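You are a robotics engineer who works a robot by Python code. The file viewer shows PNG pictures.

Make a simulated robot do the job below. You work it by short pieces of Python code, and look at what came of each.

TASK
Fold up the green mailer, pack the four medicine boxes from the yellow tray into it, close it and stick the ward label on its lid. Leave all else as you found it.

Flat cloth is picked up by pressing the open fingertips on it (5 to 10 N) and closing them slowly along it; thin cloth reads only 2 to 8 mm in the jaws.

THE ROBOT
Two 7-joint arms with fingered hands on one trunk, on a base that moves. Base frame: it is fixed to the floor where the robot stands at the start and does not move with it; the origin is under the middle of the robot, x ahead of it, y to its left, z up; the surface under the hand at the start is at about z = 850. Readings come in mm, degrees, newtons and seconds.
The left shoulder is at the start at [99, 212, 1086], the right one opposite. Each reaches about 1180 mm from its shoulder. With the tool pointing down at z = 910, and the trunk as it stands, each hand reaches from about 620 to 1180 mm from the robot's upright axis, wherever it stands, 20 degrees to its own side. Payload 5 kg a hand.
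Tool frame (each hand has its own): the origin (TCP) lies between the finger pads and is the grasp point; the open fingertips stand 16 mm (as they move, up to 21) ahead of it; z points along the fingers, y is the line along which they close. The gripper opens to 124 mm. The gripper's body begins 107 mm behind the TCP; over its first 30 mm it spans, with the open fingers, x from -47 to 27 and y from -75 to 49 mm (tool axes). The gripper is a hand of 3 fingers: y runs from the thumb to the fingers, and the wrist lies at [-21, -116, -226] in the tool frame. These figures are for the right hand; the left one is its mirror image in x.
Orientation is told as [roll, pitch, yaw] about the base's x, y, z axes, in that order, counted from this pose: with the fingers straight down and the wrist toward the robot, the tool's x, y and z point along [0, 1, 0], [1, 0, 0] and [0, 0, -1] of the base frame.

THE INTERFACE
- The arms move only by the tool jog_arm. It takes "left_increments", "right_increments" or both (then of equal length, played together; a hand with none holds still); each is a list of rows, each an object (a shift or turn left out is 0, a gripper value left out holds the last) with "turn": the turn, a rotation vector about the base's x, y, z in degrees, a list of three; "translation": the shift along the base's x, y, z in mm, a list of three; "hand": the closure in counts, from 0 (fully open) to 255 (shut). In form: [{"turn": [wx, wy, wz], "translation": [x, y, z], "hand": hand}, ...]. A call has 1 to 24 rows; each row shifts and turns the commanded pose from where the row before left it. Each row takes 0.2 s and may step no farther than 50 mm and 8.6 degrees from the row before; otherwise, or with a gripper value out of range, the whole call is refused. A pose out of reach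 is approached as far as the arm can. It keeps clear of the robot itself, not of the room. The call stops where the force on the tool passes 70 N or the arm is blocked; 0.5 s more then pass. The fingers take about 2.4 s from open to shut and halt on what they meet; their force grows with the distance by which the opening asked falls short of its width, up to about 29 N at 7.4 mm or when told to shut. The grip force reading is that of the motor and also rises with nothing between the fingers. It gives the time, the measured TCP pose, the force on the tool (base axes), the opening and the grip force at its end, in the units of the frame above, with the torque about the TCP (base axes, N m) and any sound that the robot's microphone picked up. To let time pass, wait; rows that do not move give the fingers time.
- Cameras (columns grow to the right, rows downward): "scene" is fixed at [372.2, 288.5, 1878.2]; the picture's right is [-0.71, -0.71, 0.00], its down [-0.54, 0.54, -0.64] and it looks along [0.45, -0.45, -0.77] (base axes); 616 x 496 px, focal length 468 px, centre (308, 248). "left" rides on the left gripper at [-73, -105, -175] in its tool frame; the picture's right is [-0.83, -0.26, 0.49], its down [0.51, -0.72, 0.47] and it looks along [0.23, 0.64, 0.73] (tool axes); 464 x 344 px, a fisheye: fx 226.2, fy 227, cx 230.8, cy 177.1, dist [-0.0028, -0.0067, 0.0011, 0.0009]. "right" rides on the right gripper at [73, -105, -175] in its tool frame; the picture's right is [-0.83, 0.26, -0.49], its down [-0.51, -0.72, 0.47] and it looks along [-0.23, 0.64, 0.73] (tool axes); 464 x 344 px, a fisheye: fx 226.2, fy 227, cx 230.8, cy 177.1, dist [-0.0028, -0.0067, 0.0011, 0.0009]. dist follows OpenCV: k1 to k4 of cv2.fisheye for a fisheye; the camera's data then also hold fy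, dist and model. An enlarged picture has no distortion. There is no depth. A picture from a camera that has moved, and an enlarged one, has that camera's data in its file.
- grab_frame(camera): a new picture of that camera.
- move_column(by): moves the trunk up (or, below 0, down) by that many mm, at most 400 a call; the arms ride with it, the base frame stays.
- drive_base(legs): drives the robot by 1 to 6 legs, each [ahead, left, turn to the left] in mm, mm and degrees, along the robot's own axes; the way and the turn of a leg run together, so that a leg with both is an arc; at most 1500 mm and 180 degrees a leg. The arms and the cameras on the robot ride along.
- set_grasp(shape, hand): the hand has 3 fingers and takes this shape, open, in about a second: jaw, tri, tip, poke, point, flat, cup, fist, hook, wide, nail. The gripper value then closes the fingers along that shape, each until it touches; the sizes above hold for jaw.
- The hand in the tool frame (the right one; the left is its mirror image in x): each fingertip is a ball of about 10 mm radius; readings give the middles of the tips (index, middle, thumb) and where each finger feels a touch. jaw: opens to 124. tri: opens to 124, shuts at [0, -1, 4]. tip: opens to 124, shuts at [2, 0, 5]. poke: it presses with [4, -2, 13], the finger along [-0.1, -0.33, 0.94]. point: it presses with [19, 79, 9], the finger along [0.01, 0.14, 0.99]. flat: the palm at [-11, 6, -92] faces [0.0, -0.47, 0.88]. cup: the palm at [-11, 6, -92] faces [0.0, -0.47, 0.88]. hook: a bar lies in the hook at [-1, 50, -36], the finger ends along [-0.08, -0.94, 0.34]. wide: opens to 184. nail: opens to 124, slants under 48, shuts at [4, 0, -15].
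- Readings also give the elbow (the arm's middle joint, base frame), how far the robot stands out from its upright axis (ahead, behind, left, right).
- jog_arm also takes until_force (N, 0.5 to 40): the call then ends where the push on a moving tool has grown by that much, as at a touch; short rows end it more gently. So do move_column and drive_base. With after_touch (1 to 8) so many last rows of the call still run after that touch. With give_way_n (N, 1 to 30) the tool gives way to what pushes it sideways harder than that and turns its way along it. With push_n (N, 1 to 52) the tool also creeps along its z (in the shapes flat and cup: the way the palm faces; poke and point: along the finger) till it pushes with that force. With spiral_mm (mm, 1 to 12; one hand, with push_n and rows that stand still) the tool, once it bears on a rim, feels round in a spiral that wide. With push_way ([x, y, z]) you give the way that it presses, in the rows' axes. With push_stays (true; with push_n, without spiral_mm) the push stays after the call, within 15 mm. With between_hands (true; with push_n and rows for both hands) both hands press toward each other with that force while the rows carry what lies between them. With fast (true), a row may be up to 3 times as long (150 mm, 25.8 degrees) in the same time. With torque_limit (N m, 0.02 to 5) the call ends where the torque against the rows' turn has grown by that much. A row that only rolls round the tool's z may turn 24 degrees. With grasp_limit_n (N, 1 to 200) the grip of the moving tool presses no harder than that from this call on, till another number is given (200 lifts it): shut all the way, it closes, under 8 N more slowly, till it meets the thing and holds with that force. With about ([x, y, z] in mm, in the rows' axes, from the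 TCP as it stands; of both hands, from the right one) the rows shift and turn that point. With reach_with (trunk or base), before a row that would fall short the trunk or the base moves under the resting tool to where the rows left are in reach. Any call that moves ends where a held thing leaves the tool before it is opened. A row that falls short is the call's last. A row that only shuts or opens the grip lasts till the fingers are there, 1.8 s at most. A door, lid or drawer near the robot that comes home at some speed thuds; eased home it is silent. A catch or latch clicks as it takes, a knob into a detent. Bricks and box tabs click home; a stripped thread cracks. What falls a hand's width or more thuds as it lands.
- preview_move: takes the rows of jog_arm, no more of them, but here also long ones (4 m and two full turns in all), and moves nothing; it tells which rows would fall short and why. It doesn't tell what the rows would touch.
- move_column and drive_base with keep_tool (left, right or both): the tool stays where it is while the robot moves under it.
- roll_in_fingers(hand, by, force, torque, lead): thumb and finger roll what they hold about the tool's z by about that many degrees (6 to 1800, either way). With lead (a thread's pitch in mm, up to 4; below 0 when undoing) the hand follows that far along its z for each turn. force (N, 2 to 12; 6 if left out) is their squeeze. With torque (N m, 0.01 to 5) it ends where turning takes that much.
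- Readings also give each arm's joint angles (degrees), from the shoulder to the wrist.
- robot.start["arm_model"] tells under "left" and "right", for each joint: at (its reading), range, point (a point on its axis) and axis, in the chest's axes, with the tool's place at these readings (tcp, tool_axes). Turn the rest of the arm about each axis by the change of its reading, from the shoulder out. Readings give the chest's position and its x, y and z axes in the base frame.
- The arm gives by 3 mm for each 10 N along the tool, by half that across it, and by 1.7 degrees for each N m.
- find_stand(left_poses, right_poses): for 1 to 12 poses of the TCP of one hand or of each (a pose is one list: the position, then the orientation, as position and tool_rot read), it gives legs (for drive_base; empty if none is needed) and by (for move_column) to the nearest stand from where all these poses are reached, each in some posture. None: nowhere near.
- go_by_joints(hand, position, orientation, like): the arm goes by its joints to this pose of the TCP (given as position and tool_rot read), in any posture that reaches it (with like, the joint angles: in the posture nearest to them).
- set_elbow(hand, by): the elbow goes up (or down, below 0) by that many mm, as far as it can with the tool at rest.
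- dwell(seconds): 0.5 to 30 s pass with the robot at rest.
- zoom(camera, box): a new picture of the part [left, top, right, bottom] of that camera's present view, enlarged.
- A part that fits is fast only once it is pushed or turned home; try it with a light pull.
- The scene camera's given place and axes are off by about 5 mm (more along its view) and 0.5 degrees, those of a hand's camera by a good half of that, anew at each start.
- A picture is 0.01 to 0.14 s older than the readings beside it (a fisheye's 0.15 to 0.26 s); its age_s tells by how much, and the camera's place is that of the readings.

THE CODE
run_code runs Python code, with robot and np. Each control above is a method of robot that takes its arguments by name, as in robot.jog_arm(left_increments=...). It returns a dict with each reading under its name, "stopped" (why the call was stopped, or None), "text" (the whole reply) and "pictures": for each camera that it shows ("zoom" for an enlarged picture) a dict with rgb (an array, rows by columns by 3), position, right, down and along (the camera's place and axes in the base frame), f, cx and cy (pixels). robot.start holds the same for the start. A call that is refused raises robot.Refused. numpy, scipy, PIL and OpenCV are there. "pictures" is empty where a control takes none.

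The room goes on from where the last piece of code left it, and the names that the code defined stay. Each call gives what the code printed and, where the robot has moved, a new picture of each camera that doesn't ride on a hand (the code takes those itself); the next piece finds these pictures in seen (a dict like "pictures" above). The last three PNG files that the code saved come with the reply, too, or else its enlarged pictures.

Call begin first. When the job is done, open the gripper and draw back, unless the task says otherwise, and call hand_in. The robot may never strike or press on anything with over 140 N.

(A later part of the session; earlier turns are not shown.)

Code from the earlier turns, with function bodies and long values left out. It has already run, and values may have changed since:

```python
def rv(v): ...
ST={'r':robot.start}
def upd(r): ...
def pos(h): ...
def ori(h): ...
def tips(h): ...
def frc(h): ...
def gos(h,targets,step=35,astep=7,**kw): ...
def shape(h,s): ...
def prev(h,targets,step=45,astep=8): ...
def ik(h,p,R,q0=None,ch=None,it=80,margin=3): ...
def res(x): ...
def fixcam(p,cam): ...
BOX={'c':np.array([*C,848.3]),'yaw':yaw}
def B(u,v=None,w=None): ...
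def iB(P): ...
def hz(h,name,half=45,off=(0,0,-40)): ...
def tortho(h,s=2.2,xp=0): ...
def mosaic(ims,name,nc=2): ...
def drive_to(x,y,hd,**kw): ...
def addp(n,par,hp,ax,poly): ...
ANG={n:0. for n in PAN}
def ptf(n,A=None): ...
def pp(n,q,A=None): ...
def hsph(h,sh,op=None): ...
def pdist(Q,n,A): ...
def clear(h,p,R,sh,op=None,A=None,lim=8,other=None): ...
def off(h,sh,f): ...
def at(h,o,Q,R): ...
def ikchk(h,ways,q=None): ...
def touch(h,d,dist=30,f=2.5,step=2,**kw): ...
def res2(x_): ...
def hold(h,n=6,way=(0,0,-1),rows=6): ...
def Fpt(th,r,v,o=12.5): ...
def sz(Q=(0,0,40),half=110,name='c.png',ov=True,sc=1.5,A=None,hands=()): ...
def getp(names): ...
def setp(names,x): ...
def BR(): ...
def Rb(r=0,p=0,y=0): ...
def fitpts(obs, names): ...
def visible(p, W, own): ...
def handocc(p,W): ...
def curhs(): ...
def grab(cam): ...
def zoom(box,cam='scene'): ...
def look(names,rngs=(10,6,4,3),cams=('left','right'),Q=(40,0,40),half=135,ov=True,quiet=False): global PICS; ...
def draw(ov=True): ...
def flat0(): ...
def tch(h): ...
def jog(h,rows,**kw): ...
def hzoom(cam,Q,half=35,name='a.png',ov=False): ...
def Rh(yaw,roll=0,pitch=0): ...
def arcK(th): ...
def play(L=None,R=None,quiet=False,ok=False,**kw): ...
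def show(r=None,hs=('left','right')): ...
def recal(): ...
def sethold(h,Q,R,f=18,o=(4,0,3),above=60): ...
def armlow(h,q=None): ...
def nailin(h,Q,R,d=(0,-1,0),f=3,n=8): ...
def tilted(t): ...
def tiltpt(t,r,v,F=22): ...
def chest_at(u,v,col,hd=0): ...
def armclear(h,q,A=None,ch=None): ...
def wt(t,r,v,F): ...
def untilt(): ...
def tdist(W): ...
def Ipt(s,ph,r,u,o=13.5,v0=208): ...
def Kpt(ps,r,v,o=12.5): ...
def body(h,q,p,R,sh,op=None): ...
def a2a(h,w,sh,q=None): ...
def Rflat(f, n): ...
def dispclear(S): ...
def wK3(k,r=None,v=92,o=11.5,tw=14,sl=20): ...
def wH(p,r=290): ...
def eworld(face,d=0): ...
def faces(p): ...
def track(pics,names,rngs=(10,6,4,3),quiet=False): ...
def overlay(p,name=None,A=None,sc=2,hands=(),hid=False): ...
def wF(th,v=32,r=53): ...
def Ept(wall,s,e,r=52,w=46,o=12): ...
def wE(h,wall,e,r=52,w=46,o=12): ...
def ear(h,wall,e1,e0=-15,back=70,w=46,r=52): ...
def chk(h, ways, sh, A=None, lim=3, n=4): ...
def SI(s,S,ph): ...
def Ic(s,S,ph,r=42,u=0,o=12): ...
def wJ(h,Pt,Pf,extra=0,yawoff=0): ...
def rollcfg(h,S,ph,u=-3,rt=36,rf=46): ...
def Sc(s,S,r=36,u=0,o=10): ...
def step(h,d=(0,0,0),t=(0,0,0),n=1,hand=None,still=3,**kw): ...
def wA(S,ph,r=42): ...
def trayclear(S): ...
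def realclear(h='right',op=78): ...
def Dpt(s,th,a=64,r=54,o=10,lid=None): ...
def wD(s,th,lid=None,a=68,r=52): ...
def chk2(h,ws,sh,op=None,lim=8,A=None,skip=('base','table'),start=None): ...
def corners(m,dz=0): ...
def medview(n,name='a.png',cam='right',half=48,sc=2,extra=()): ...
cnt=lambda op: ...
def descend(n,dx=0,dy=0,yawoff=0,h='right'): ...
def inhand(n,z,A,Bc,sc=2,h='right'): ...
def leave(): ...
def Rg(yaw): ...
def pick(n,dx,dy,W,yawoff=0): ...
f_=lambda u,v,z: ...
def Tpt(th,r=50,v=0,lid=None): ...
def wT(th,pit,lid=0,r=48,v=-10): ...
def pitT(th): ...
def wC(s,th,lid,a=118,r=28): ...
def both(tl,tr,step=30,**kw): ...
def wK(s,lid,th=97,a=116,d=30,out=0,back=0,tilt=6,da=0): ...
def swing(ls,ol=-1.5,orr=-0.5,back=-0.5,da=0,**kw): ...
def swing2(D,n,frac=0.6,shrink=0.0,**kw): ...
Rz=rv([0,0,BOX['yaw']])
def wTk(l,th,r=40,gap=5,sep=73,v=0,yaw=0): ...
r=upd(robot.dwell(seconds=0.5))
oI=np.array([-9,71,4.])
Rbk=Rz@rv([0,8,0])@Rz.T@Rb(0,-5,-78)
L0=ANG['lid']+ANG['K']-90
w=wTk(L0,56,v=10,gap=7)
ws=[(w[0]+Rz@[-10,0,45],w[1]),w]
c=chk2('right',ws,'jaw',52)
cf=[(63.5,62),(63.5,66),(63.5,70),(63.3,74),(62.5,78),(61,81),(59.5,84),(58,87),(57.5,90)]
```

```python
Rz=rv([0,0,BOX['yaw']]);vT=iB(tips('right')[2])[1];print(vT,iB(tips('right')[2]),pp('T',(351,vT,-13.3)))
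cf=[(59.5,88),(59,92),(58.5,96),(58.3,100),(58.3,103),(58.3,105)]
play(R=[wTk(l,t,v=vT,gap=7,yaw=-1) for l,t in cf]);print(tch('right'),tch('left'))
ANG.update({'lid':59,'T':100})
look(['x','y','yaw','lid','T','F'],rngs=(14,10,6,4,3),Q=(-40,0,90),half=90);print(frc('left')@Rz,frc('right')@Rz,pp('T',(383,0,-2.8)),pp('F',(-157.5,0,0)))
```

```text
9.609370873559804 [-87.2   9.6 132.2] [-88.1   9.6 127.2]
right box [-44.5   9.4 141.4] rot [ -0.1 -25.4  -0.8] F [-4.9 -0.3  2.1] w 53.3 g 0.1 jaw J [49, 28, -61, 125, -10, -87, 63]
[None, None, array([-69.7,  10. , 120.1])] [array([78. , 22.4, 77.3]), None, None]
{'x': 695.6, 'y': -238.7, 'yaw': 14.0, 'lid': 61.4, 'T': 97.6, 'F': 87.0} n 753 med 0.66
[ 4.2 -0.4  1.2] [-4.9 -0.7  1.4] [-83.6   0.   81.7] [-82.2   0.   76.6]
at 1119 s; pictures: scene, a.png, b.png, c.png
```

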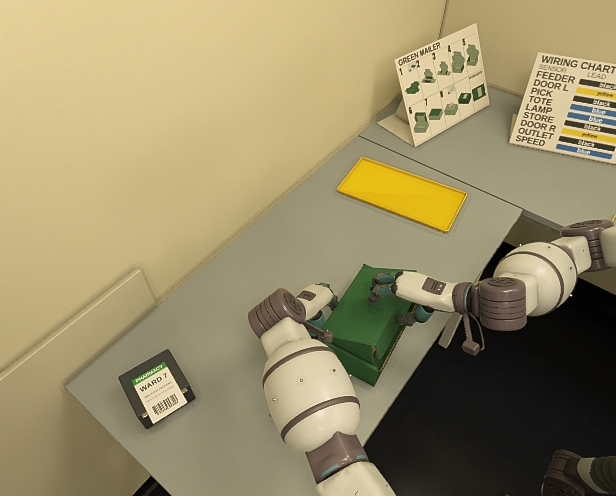

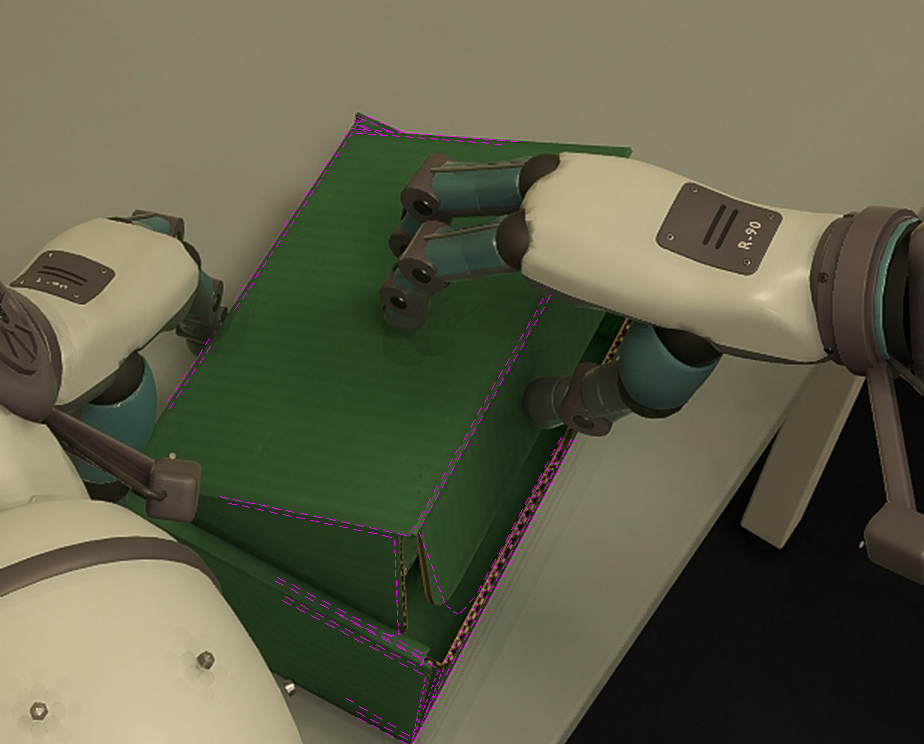

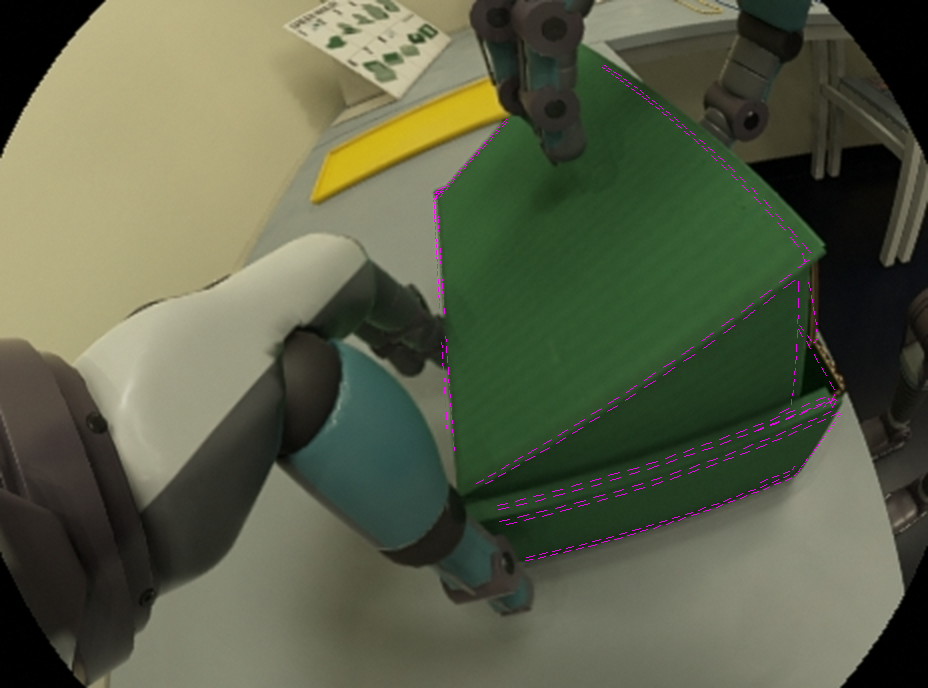

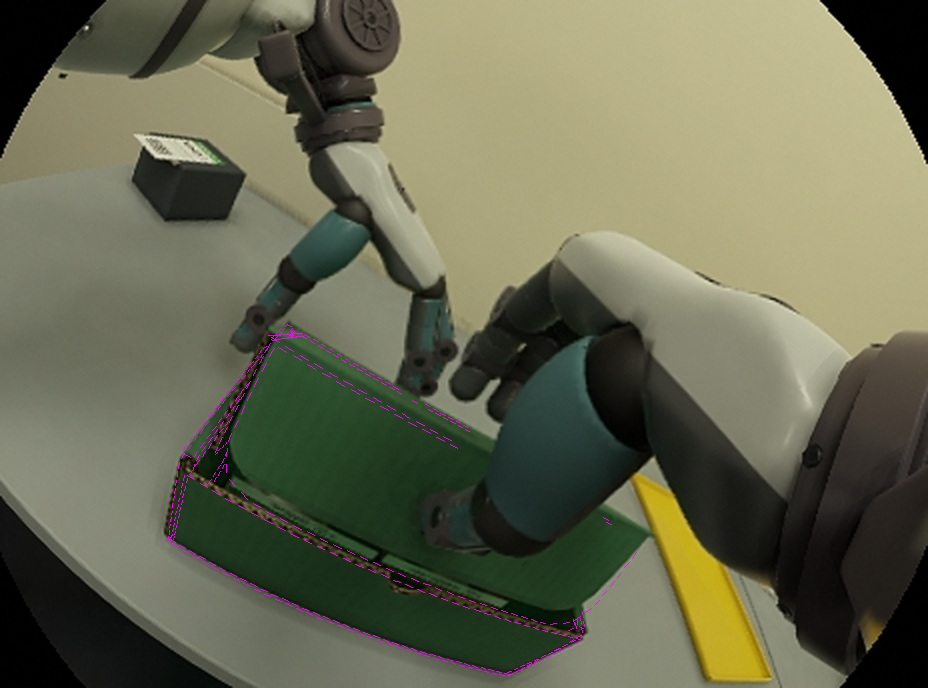

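```python
def swing1(h,D,n,frac=0.6,o=(0,-37,3),**kw):
    o=np.array(o,float);Hh=B(pp('K',(157,0,-1.4)));ax=rv([0,0,BOX['yaw']])@np.array([0,-1.,0]);p,R=pos(h),ori(h);c=p+R@o;W=[]
    for i in range(1,n+1):
        t=i/n;Ri=rv(ax*D*t*frac)@R;W.append((Hh+rv(ax*D*t)@(c-Hh)-Ri@o,Ri))
    return play(**{h[0].upper():W},**kw)
swing1('right',10,7,frac=0.5);print(tch('right'),iB(tips('right')))
ANG.update({'lid':70,'T':105})
look([],Q=(-40,0,90),half=90,ov=False);print(frc('left')@Rz,frc('right')@Rz)
```

```text
right box [-50.3   9.2 117. ] rot [ -0.2 -30.7  -0.8] F [-3.9  0.7  1.9] w 52.8 g 0.1 jaw J [46, 30, -64, 125, -20, -82, 67]
[None, None, array([-71. ,   9.3,  95.3])] [[-17.2  16.8 131.3]
 [-16.9  -7.5 131. ]
 [-80.2   9.2  95.1]]
[4.9 0.3 0. ] [-3.3  0.3  1.6]
at 1125 s; pictures: scene, a.png, b.png, c.png
```

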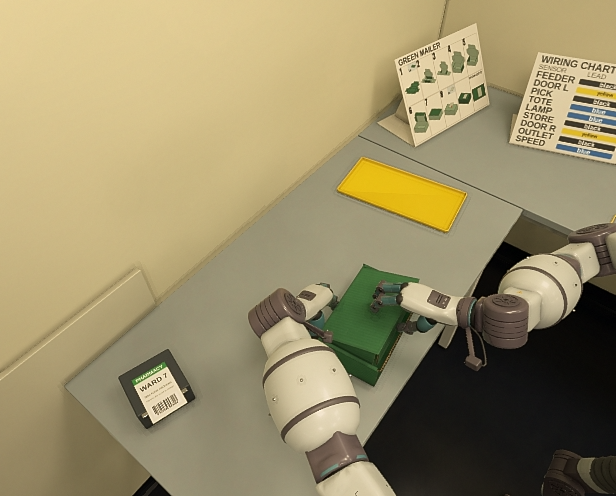

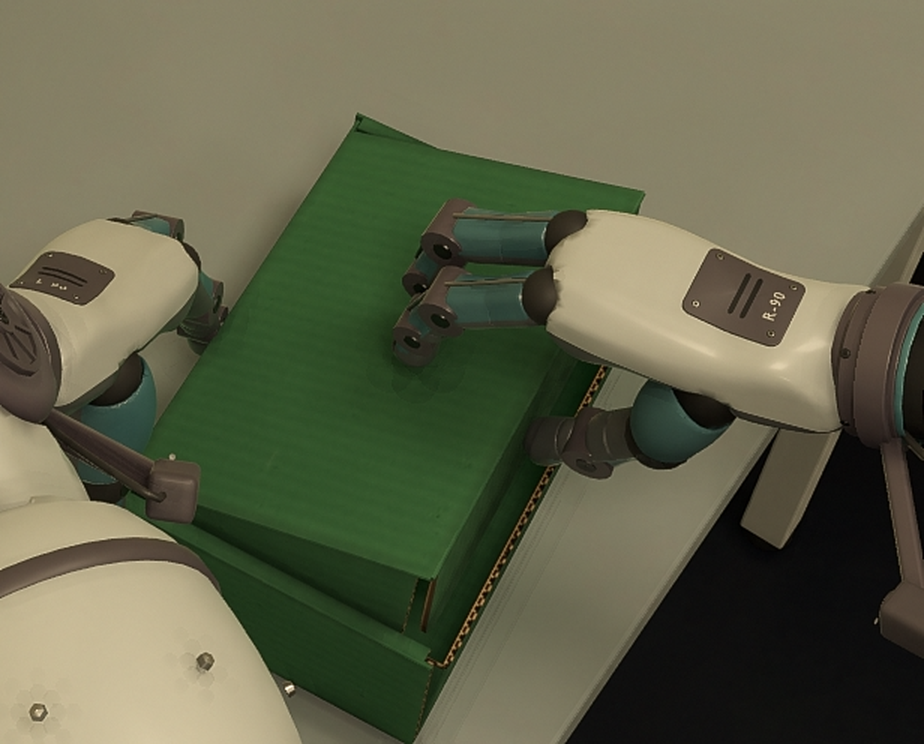

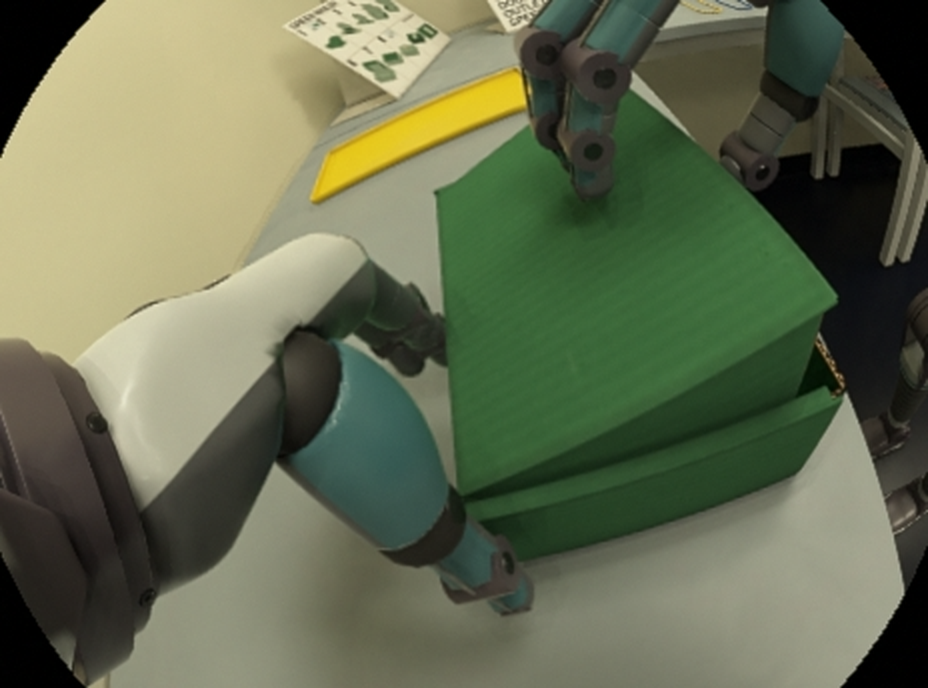

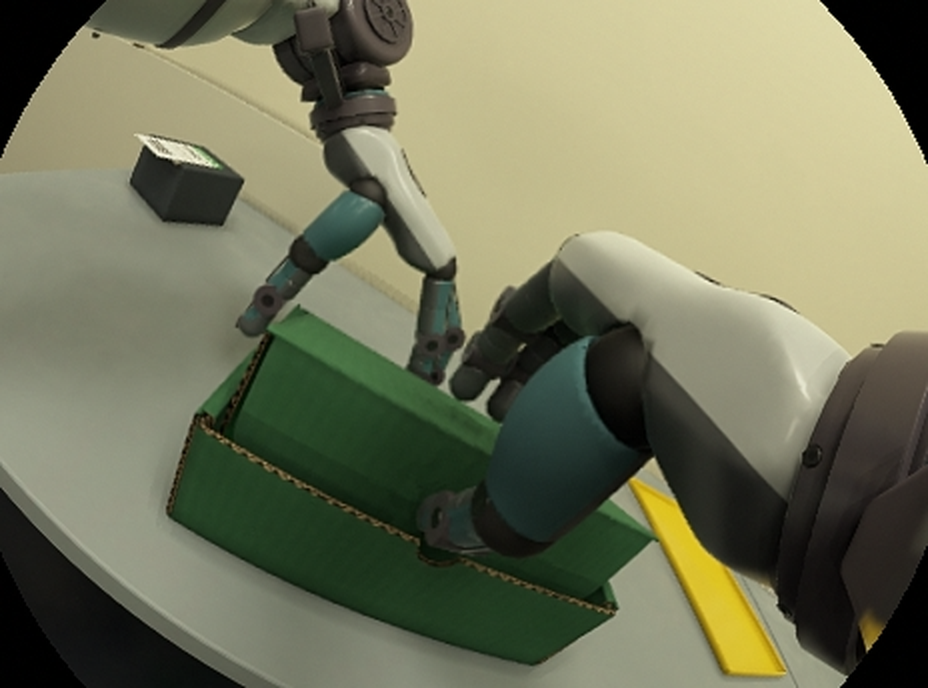

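```python
def about(h,o,turn,shift,n):
    o=np.array(o,float);p,R=pos(h),ori(h);c=p+R@o;Rz=rv([0,0,BOX['yaw']]);W=[]
    for i in range(1,n+1):
        t=i/n;Ri=rv(Rz@np.array(turn,float)*t)@R;W.append((c+Rz@np.array(shift,float)*t-Ri@o,Ri))
    return W
play(R=about('right',(0,-37,3),(0,2,0),(-11,0,0),7));print(tch('right'),iB(tips('right')))
play(R=about('right',(-4,36,5),(0,22,0),(0,0,0),6));print(tch('right'),iB(tips('right')))
ANG.update({'lid':70,'T':98})
look(['x','y','yaw','lid'],Q=(-40,0,90),half=90,ov=False);print(frc('left')@Rz,frc('right')@Rz)
```

```text
right box [-59.8   9.2 113.8] rot [ -0.2 -28.7  -0.8] F [-0.3  0.5  0. ] w 52.6 g 0.1 jaw J [46, 30, -64, 126, -18, -84, 66]
[None, None, array([-81.4,  10. ,  92.4])] [[-26.2  16.8 127. ]
 [-25.9  -7.5 126.6]
 [-89.7   9.8  93.4]]
right box [-62.2   8.6 128.6] rot [-0.5 -7.  -0.6] F [-0.4  0.4  0.9] w 52.2 g 0.2 jaw J [52, 25, -56, 122, 10, -97, 58]
None [[-26.2  16.3 128.4]
 [-25.9  -8.  128. ]
 [-99.2   8.8 120. ]]
{'x': 692.2, 'y': -239.0, 'yaw': 15.1, 'lid': 66.6} n 743 med 0.76
[-0.5 -0.2 -0.1] [-0.6  0.5 -0.6]
at 1132 s; pictures: scene, a.png, b.png, c.png
```

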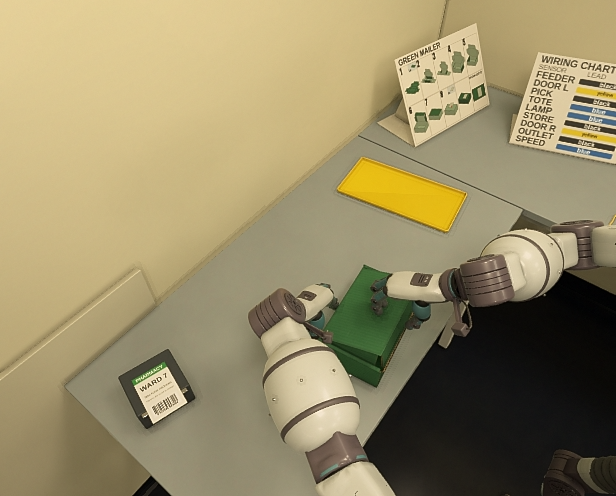

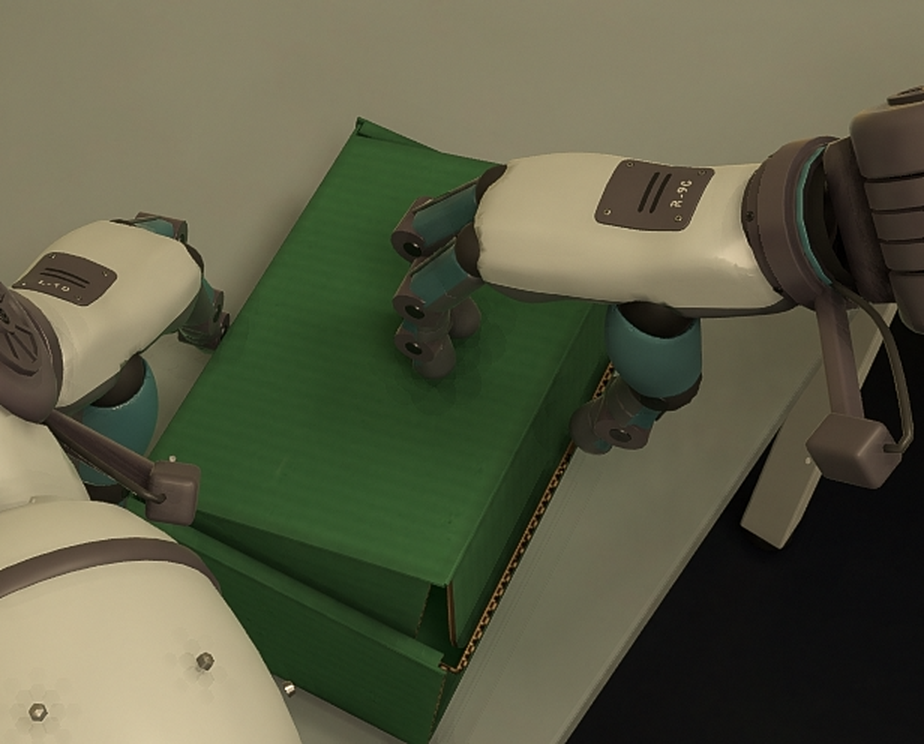

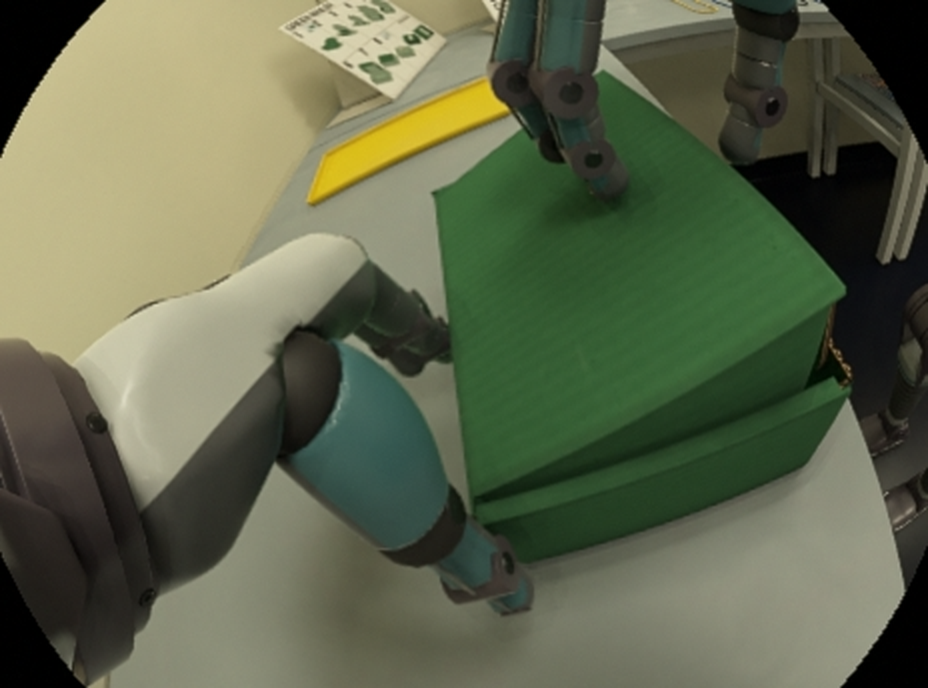

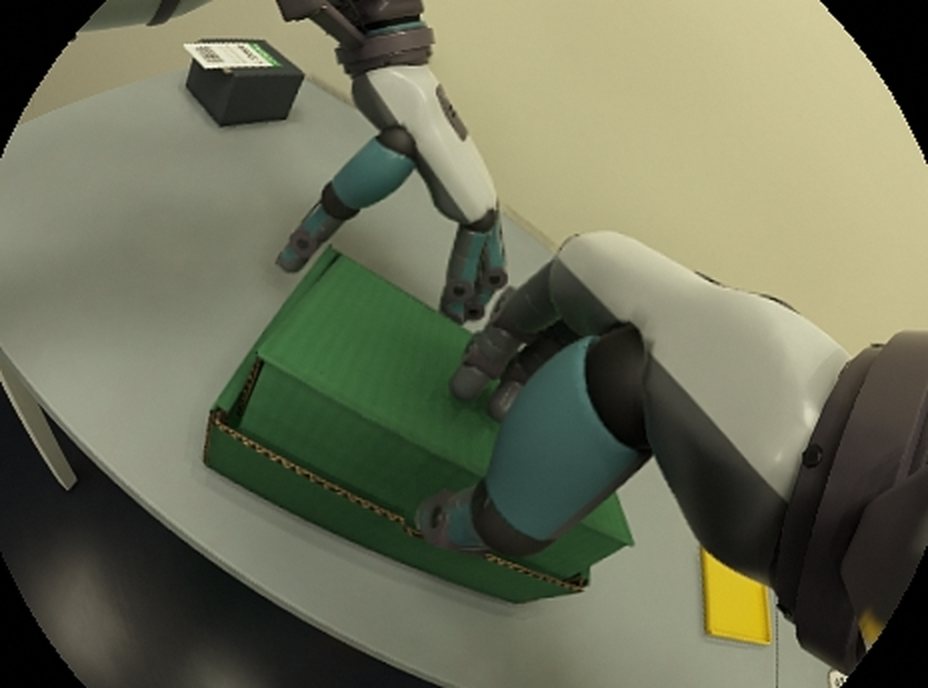

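```python
swing1('right',8,5,frac=0.0,o=(-4,36,5));print(tch('right'),iB(tips('right')))
swing1('right',8,5,frac=0.0,o=(-4,36,5));print(tch('right'),iB(tips('right')))
ANG.update({'lid':83,'T':90})
look(['x','y','yaw','lid','F'],Q=(-20,0,80),half=90,ov=False);print(frc('left')@Rz,frc('right')@Rz)
```

```text
right box [-64.5   9.8 114.8] rot [-0.5 -7.1 -1.7] F [1.2 0.3 1.5] w 52.2 g 0.0 jaw J [51, 25, -56, 123, 8, -96, 59]
[None, array([-29.8,  -3.4, 103.1]), None] [[ -28.3   16.8  114.7]
 [ -28.6   -7.5  114.2]
 [-101.4   10.8  106.2]]
right box [-68.5  10.   98.1] rot [-0.5 -7.1 -1.7] F [ 0.3 -0.1  1.4] w 51.7 g 0.1 jaw J [49, 26, -57, 122, 7, -95, 59]
[None, array([-34.1,  -1. ,  86.4]), None] [[ -32.3   16.9   98. ]
 [ -32.6   -7.4   97.5]
 [-105.4   11.    89.5]]
{'x': 691.5, 'y': -239.2, 'yaw': 15.0, 'lid': 84.6, 'F': 85.7} n 901 med 0.68
[ 0.5  0.3 -0.5] [ 0.3 -0.6  1.7]
at 1139 s; pictures: scene, a.png, b.png, c.png
```

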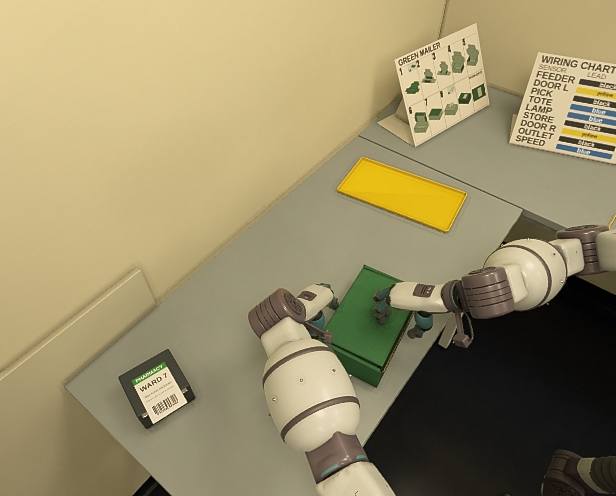

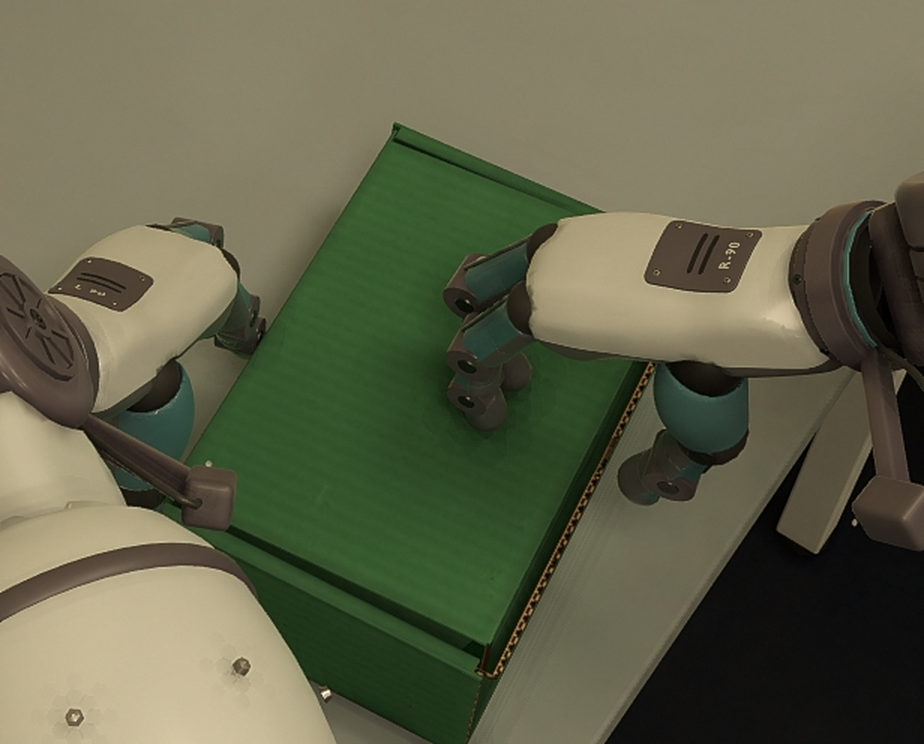

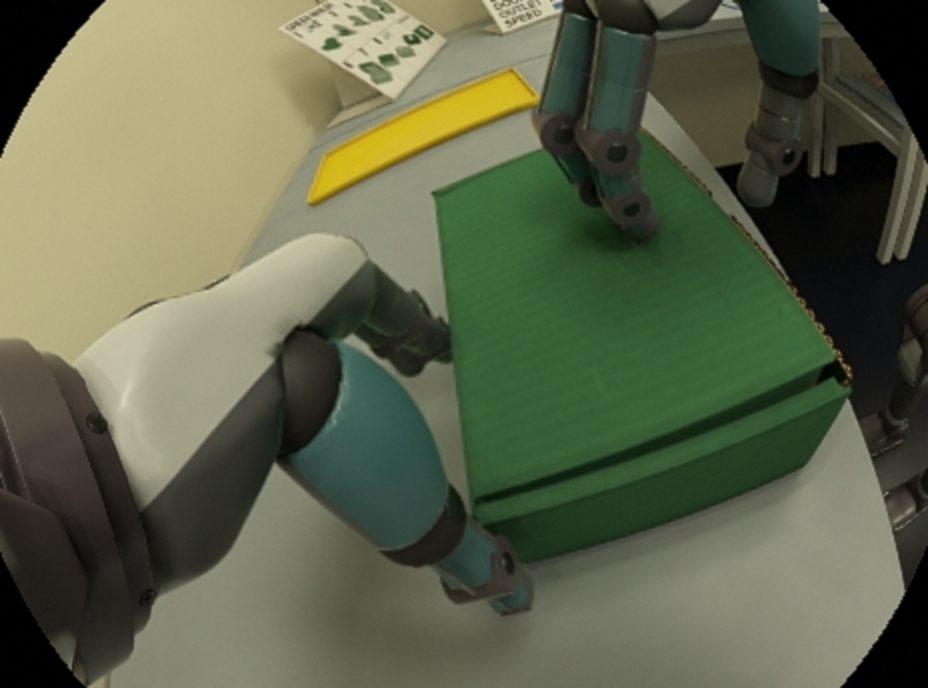

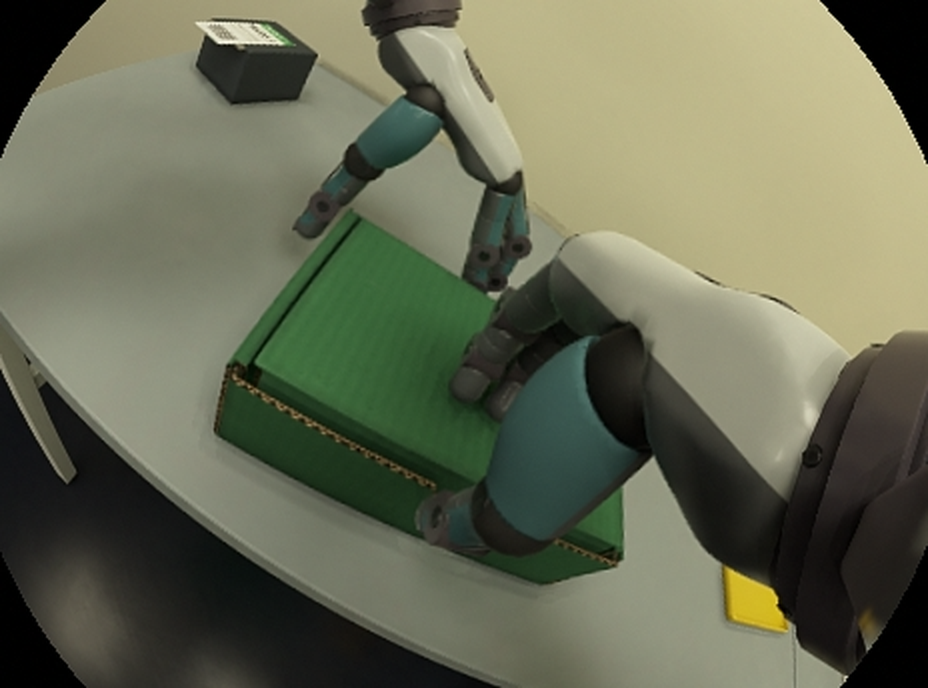

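```python
for i in range(8):
    r=step('right',(0,0,-2),still=2);t=tch('right');print('   ',t)
    if r.get('right_mean force',r['right_ft_force'])[2]>7: break
ANG.update({'lid':90,'T':88})
look(['x','y','yaw','lid','F'],Q=(-20,0,80),half=90,ov=False)
```

```text
[-67.9   9.6  96.1] F [0.2 0.1 2.1] T [0.01, -0.04, 0.0] w 52.7 g 0.0  []
    [None, array([-33.1,  -1.3,  84.7]), None]
[-68.    9.1  94.9] F [ 0.1 -0.4  2. ] T [0.01, -0.09, 0.04] w 51.8 g 0.0  []
    [array([-28.3,  21.6,  83.3]), None, None]
[-68.4   9.5  93.8] F [-0.3  0.6  1.9] T [0.01, -0.13, 0.0] w 51.8 g 0.1  []
    [array([-28.1,  21.4,  82. ]), None, None]
[-68.4   9.5  90.3] F [-0.3  0.2  0.6] T [0.01, 0.02, 0.02] w 53.0 g 0.0  []
    None
[-68.8   9.9  88.6] F [0.7 0.2 2.1] T [0.01, -0.09, -0.02] w 52.7 g 0.1  []
    [array([-30.3,  22.6,  77.2]), array([-34. ,  -1.4,  77.8]), None]
[-69.2  10.3  88.3] F [-0.5 -0.8  5.6] T [0.05, -0.24, -0.02] w 52.3 g 0.0  []
    [array([-29.3,  22.5,  77. ]), None, None]
[-69.2  10.   88.1] F [-0.5 -0.4  7.7] T [0.06, -0.29, -0.01] w 52.3 g 0.0  []
    [array([-29.1,  22.4,  77.2]), None, None]
{'x': 691.4, 'y': -239.3, 'yaw': 15.1, 'lid': 89.9, 'F': 86.7} n 947 med 0.67
at 1149 s; pictures: scene, a.png, b.png, c.png
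```

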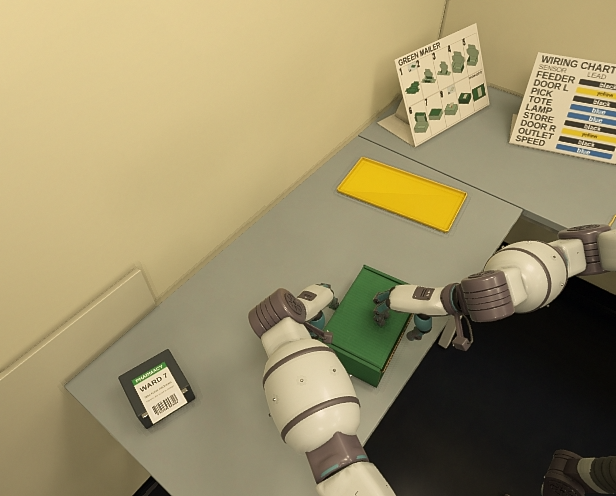

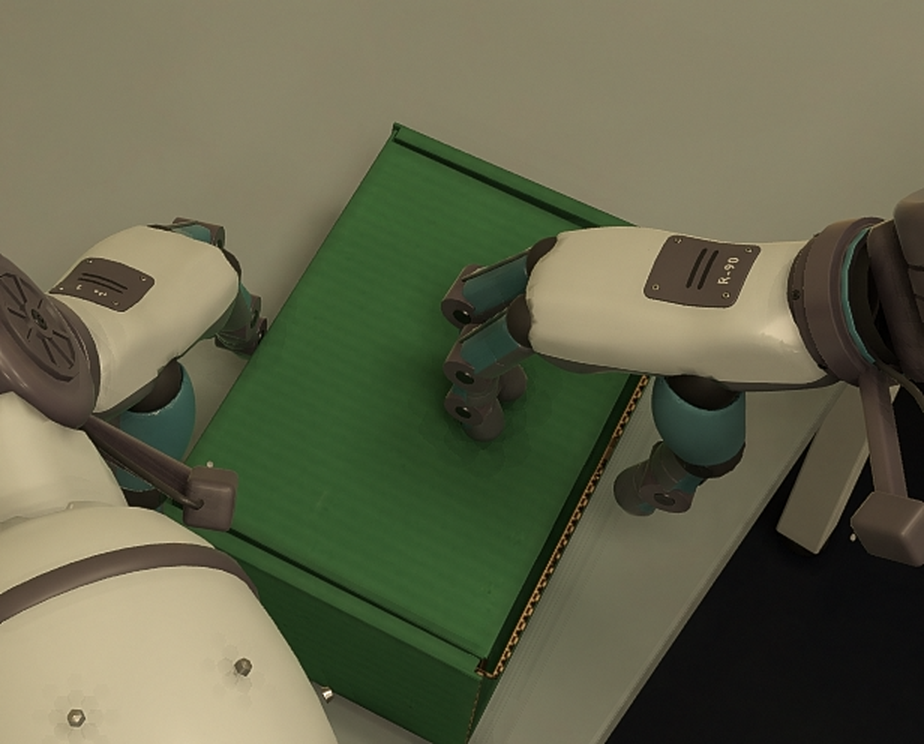

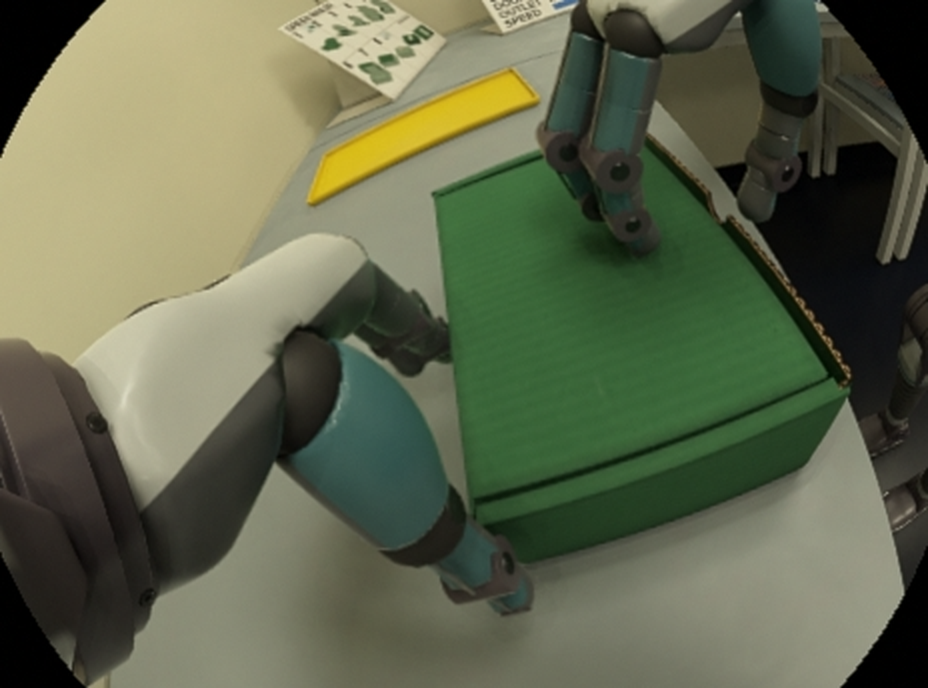

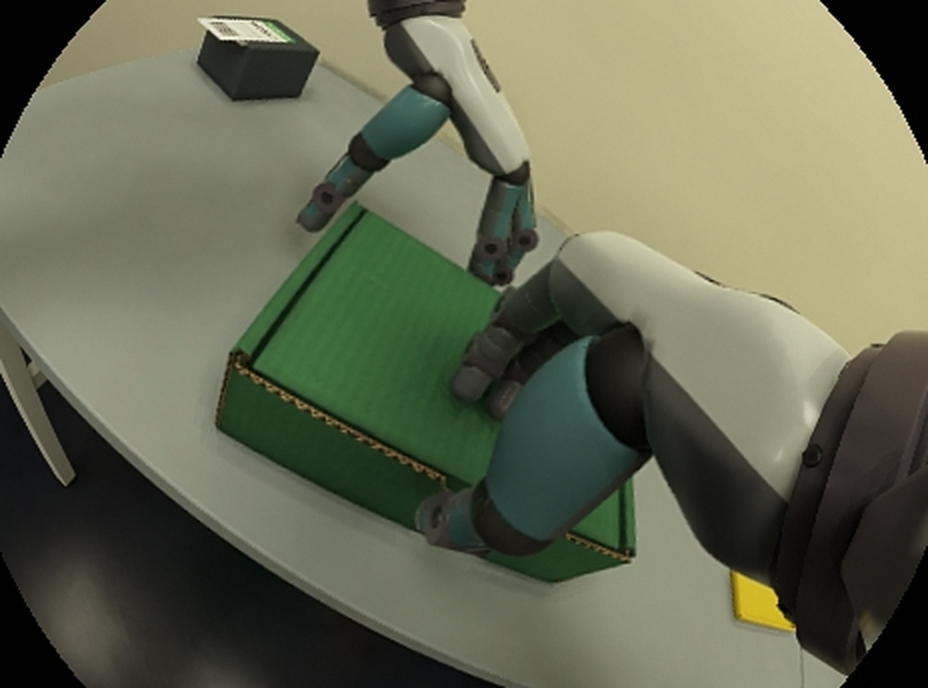

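```python
play(R=about('right',(0,0,0),(0,0,0),(0,0,12),6),quiet=True);print(tch('right'))
gos('right',[(pos('right')+[0,0,35],ori('right'))],quiet=True)
upd(robot.dwell(seconds=5))
look(['x','y','yaw','lid','F','K','SL','SR'],Q=(-20,0,80),half=90,ov=False)
hzoom('left',(-70,110,78),half=40,name='b.png');hzoom('right',(-78,100,76),half=45,name='c.png')
```

```text
None
{'x': 691.3, 'y': -236.2, 'yaw': 15.1, 'lid': 84.4, 'F': 85.7, 'K': 91.7, 'SL': 90.7, 'SR': 88.5} n 1035 med 0.71
at 1164 s; pictures: scene, a.png, b.png, c.png
```

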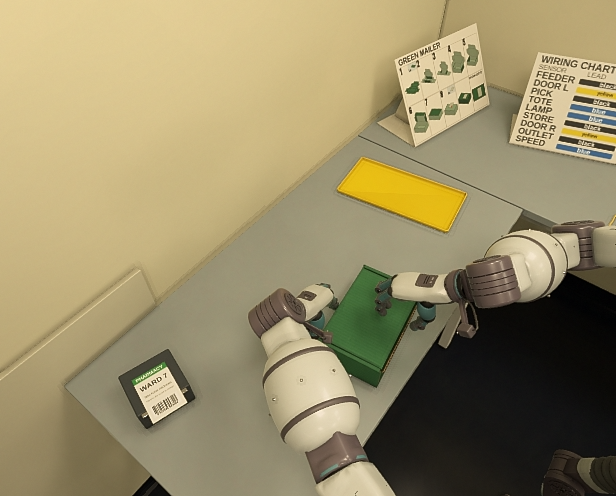

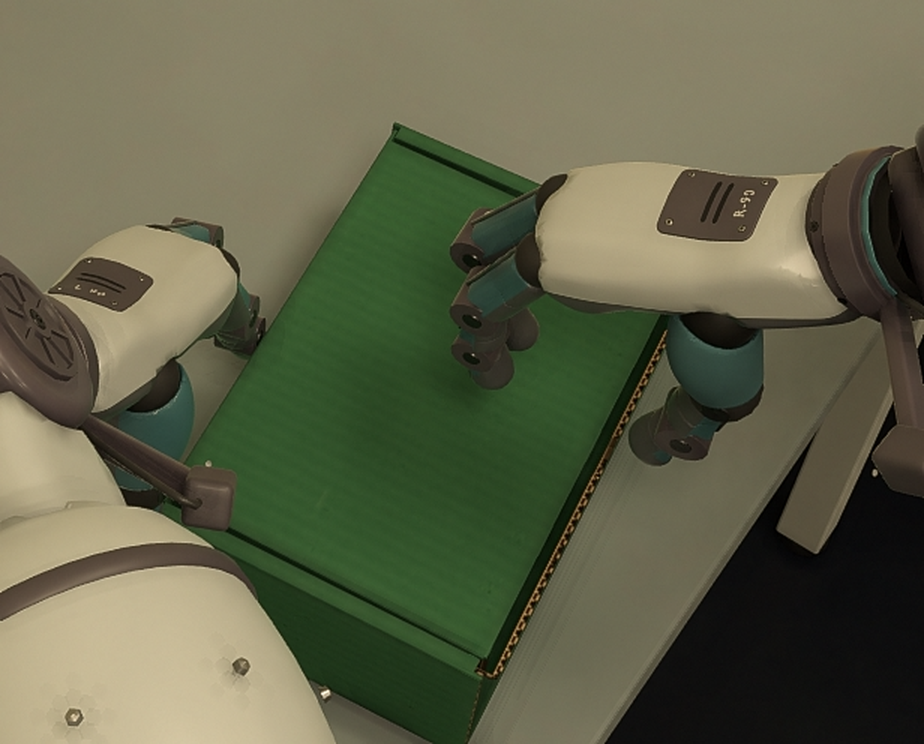

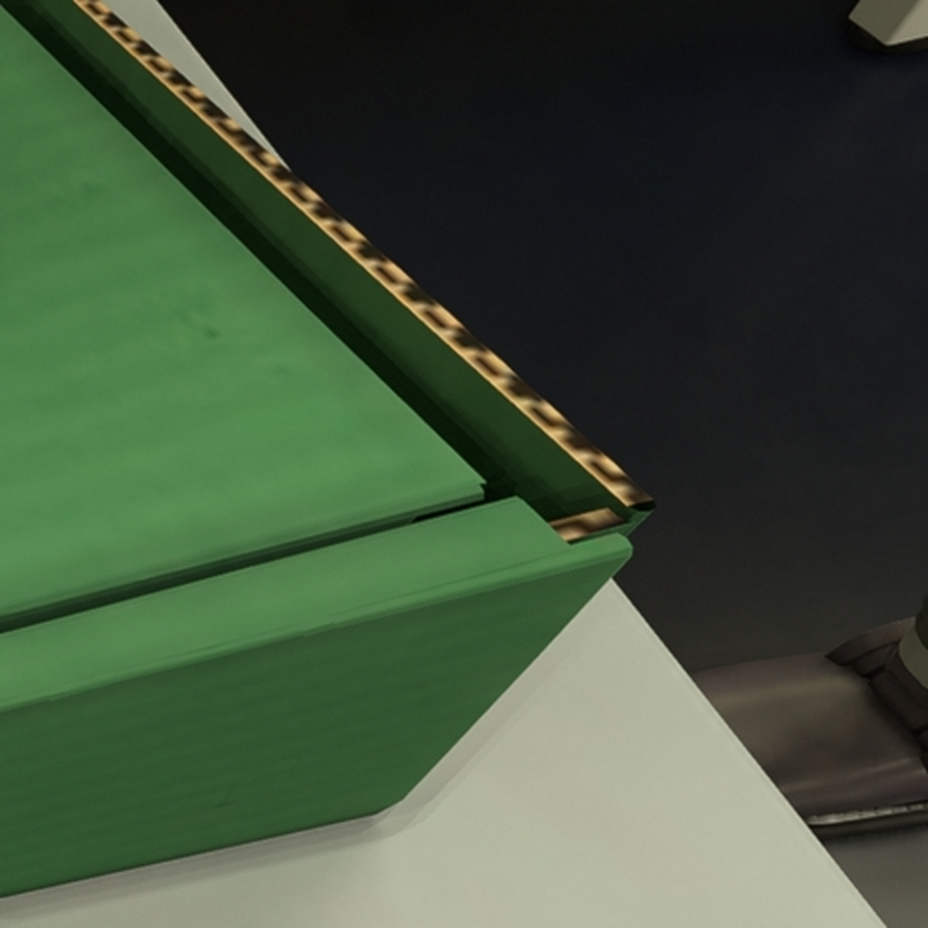

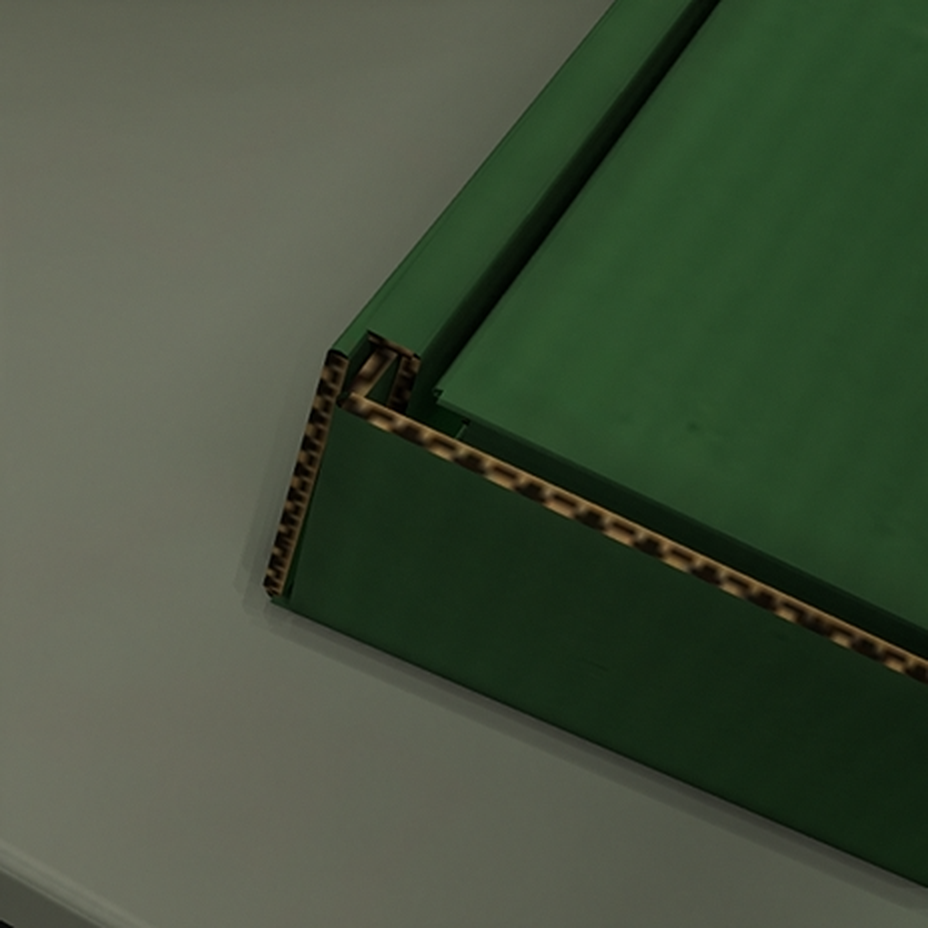

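```python
ANG.update({'SL':87,'SR':90,'K':91,'lid':90,'T':87});BOX['c'][:2]=[691.4,-239.3]
track(PICS,['x','y','yaw','F'])
Rf=Rb(0,-38,0);oT=np.array([0,-37,3.])
ws=[at('right',oT,(-112,18,100),Rf),at('right',oT,(-106,18,58),Rf),at('right',oT,(-100,18,58),Rf)]
c=chk2('right',ws,'jaw',52,lim=10);print(c);prev('right',ws);assert min(c.values(),default=9)>1
gos('right',ws,step=20)
for i in range(8):
    r=step('right',(1.5,0,0),still=2);print('   ',tch('right'),frc('left')@Rz)
    if (np.array(r.get('right_mean force',r['right_ft_force']))@Rz)[0]<-7: break
hzoom('left',(-70,110,78),half=40,name='b.png');sz((-20,0,80),half=90,name='a.png',ov=False)
```

```text
{'x': 691.5, 'y': -238.7, 'yaw': 15.1, 'F': 86.1} n 1033 med 0.66
{'F:thT': 5.0}
every row is in reach
right fingertips at the last pose, as now bent (base frame): [[644.0, -223.0, 952.0], [650.0, -246.0, 952.0], [590.0, -246.0, 908.0]]
right box [-71.8  20.6  82. ] rot [  0.4 -37.6  -0.1] F [-0.5 -0.4  0. ] w 52.5 g 0.1 jaw J [42, 31, -69, 124, -33, -76, 74]
[-71.7  19.3  83.6] F [ 0.3 -0.1  0.3] T [0.03, -0.02, 0.01] w 52.5 g 0.1  []
    None [ 0.2 -0.3  0. ]
[-70.1  18.4  84.1] F [-0.1  0.2  0.3] T [0.01, -0.01, -0.02] w 52.5 g 0.1  []
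    None [-0.8 -0.  -0.2]
[-68.8  18.8  83.5] F [-0.3  0.2 -0.3] T [0.01, -0.01, 0.0] w 53.2 g 0.0  []
    [None, None, array([-86. ,  19. ,  59.4])] [-0.1 -0.4  0.5]
[-67.7  17.6  83.7] F [-0.6  0.4 -0.1] T [0.01, 0.04, 0.02] w 53.2 g 0.0  []
    [None, None, array([-85.2,  17.3,  58.3])] [-0.2  0.4 -0.8]
[-66.   19.   83.1] F [-0.5 -0.3 -0.2] T [0.01, -0.01, 0.01] w 52.9 g 0.0  []
    [None, None, array([-83.6,  18.9,  58.3])] [ 0.2 -0.3  0.1]
[-64.7  18.3  83.7] F [-1.6  0.6  0.7] T [0.03, 0.06, -0.01] w 51.3 g 0.1  []
    [None, None, array([-82.6,  19.2,  58.8])] [ 0.6 -0.4 -0.8]
[-63.3  18.7  83.1] F [-1.6  0.2 -0.2] T [0.01, 0.07, -0.02] w 53.7 g 0.1  []
    [None, None, array([-82.3,  18.4,  57.9])] [ 2.5 -0.9  0.4]
[-61.9  18.9  83.1] F [-3.4  0.3  0.4] T [0.03, 0.07, -0.04] w 52.9 g 0.0  []
    [None, None, array([-80.6,  19.2,  57.8])] [ 3.5 -1.5  1.2]
at 1178 s; pictures: scene, b.png, a.png
```

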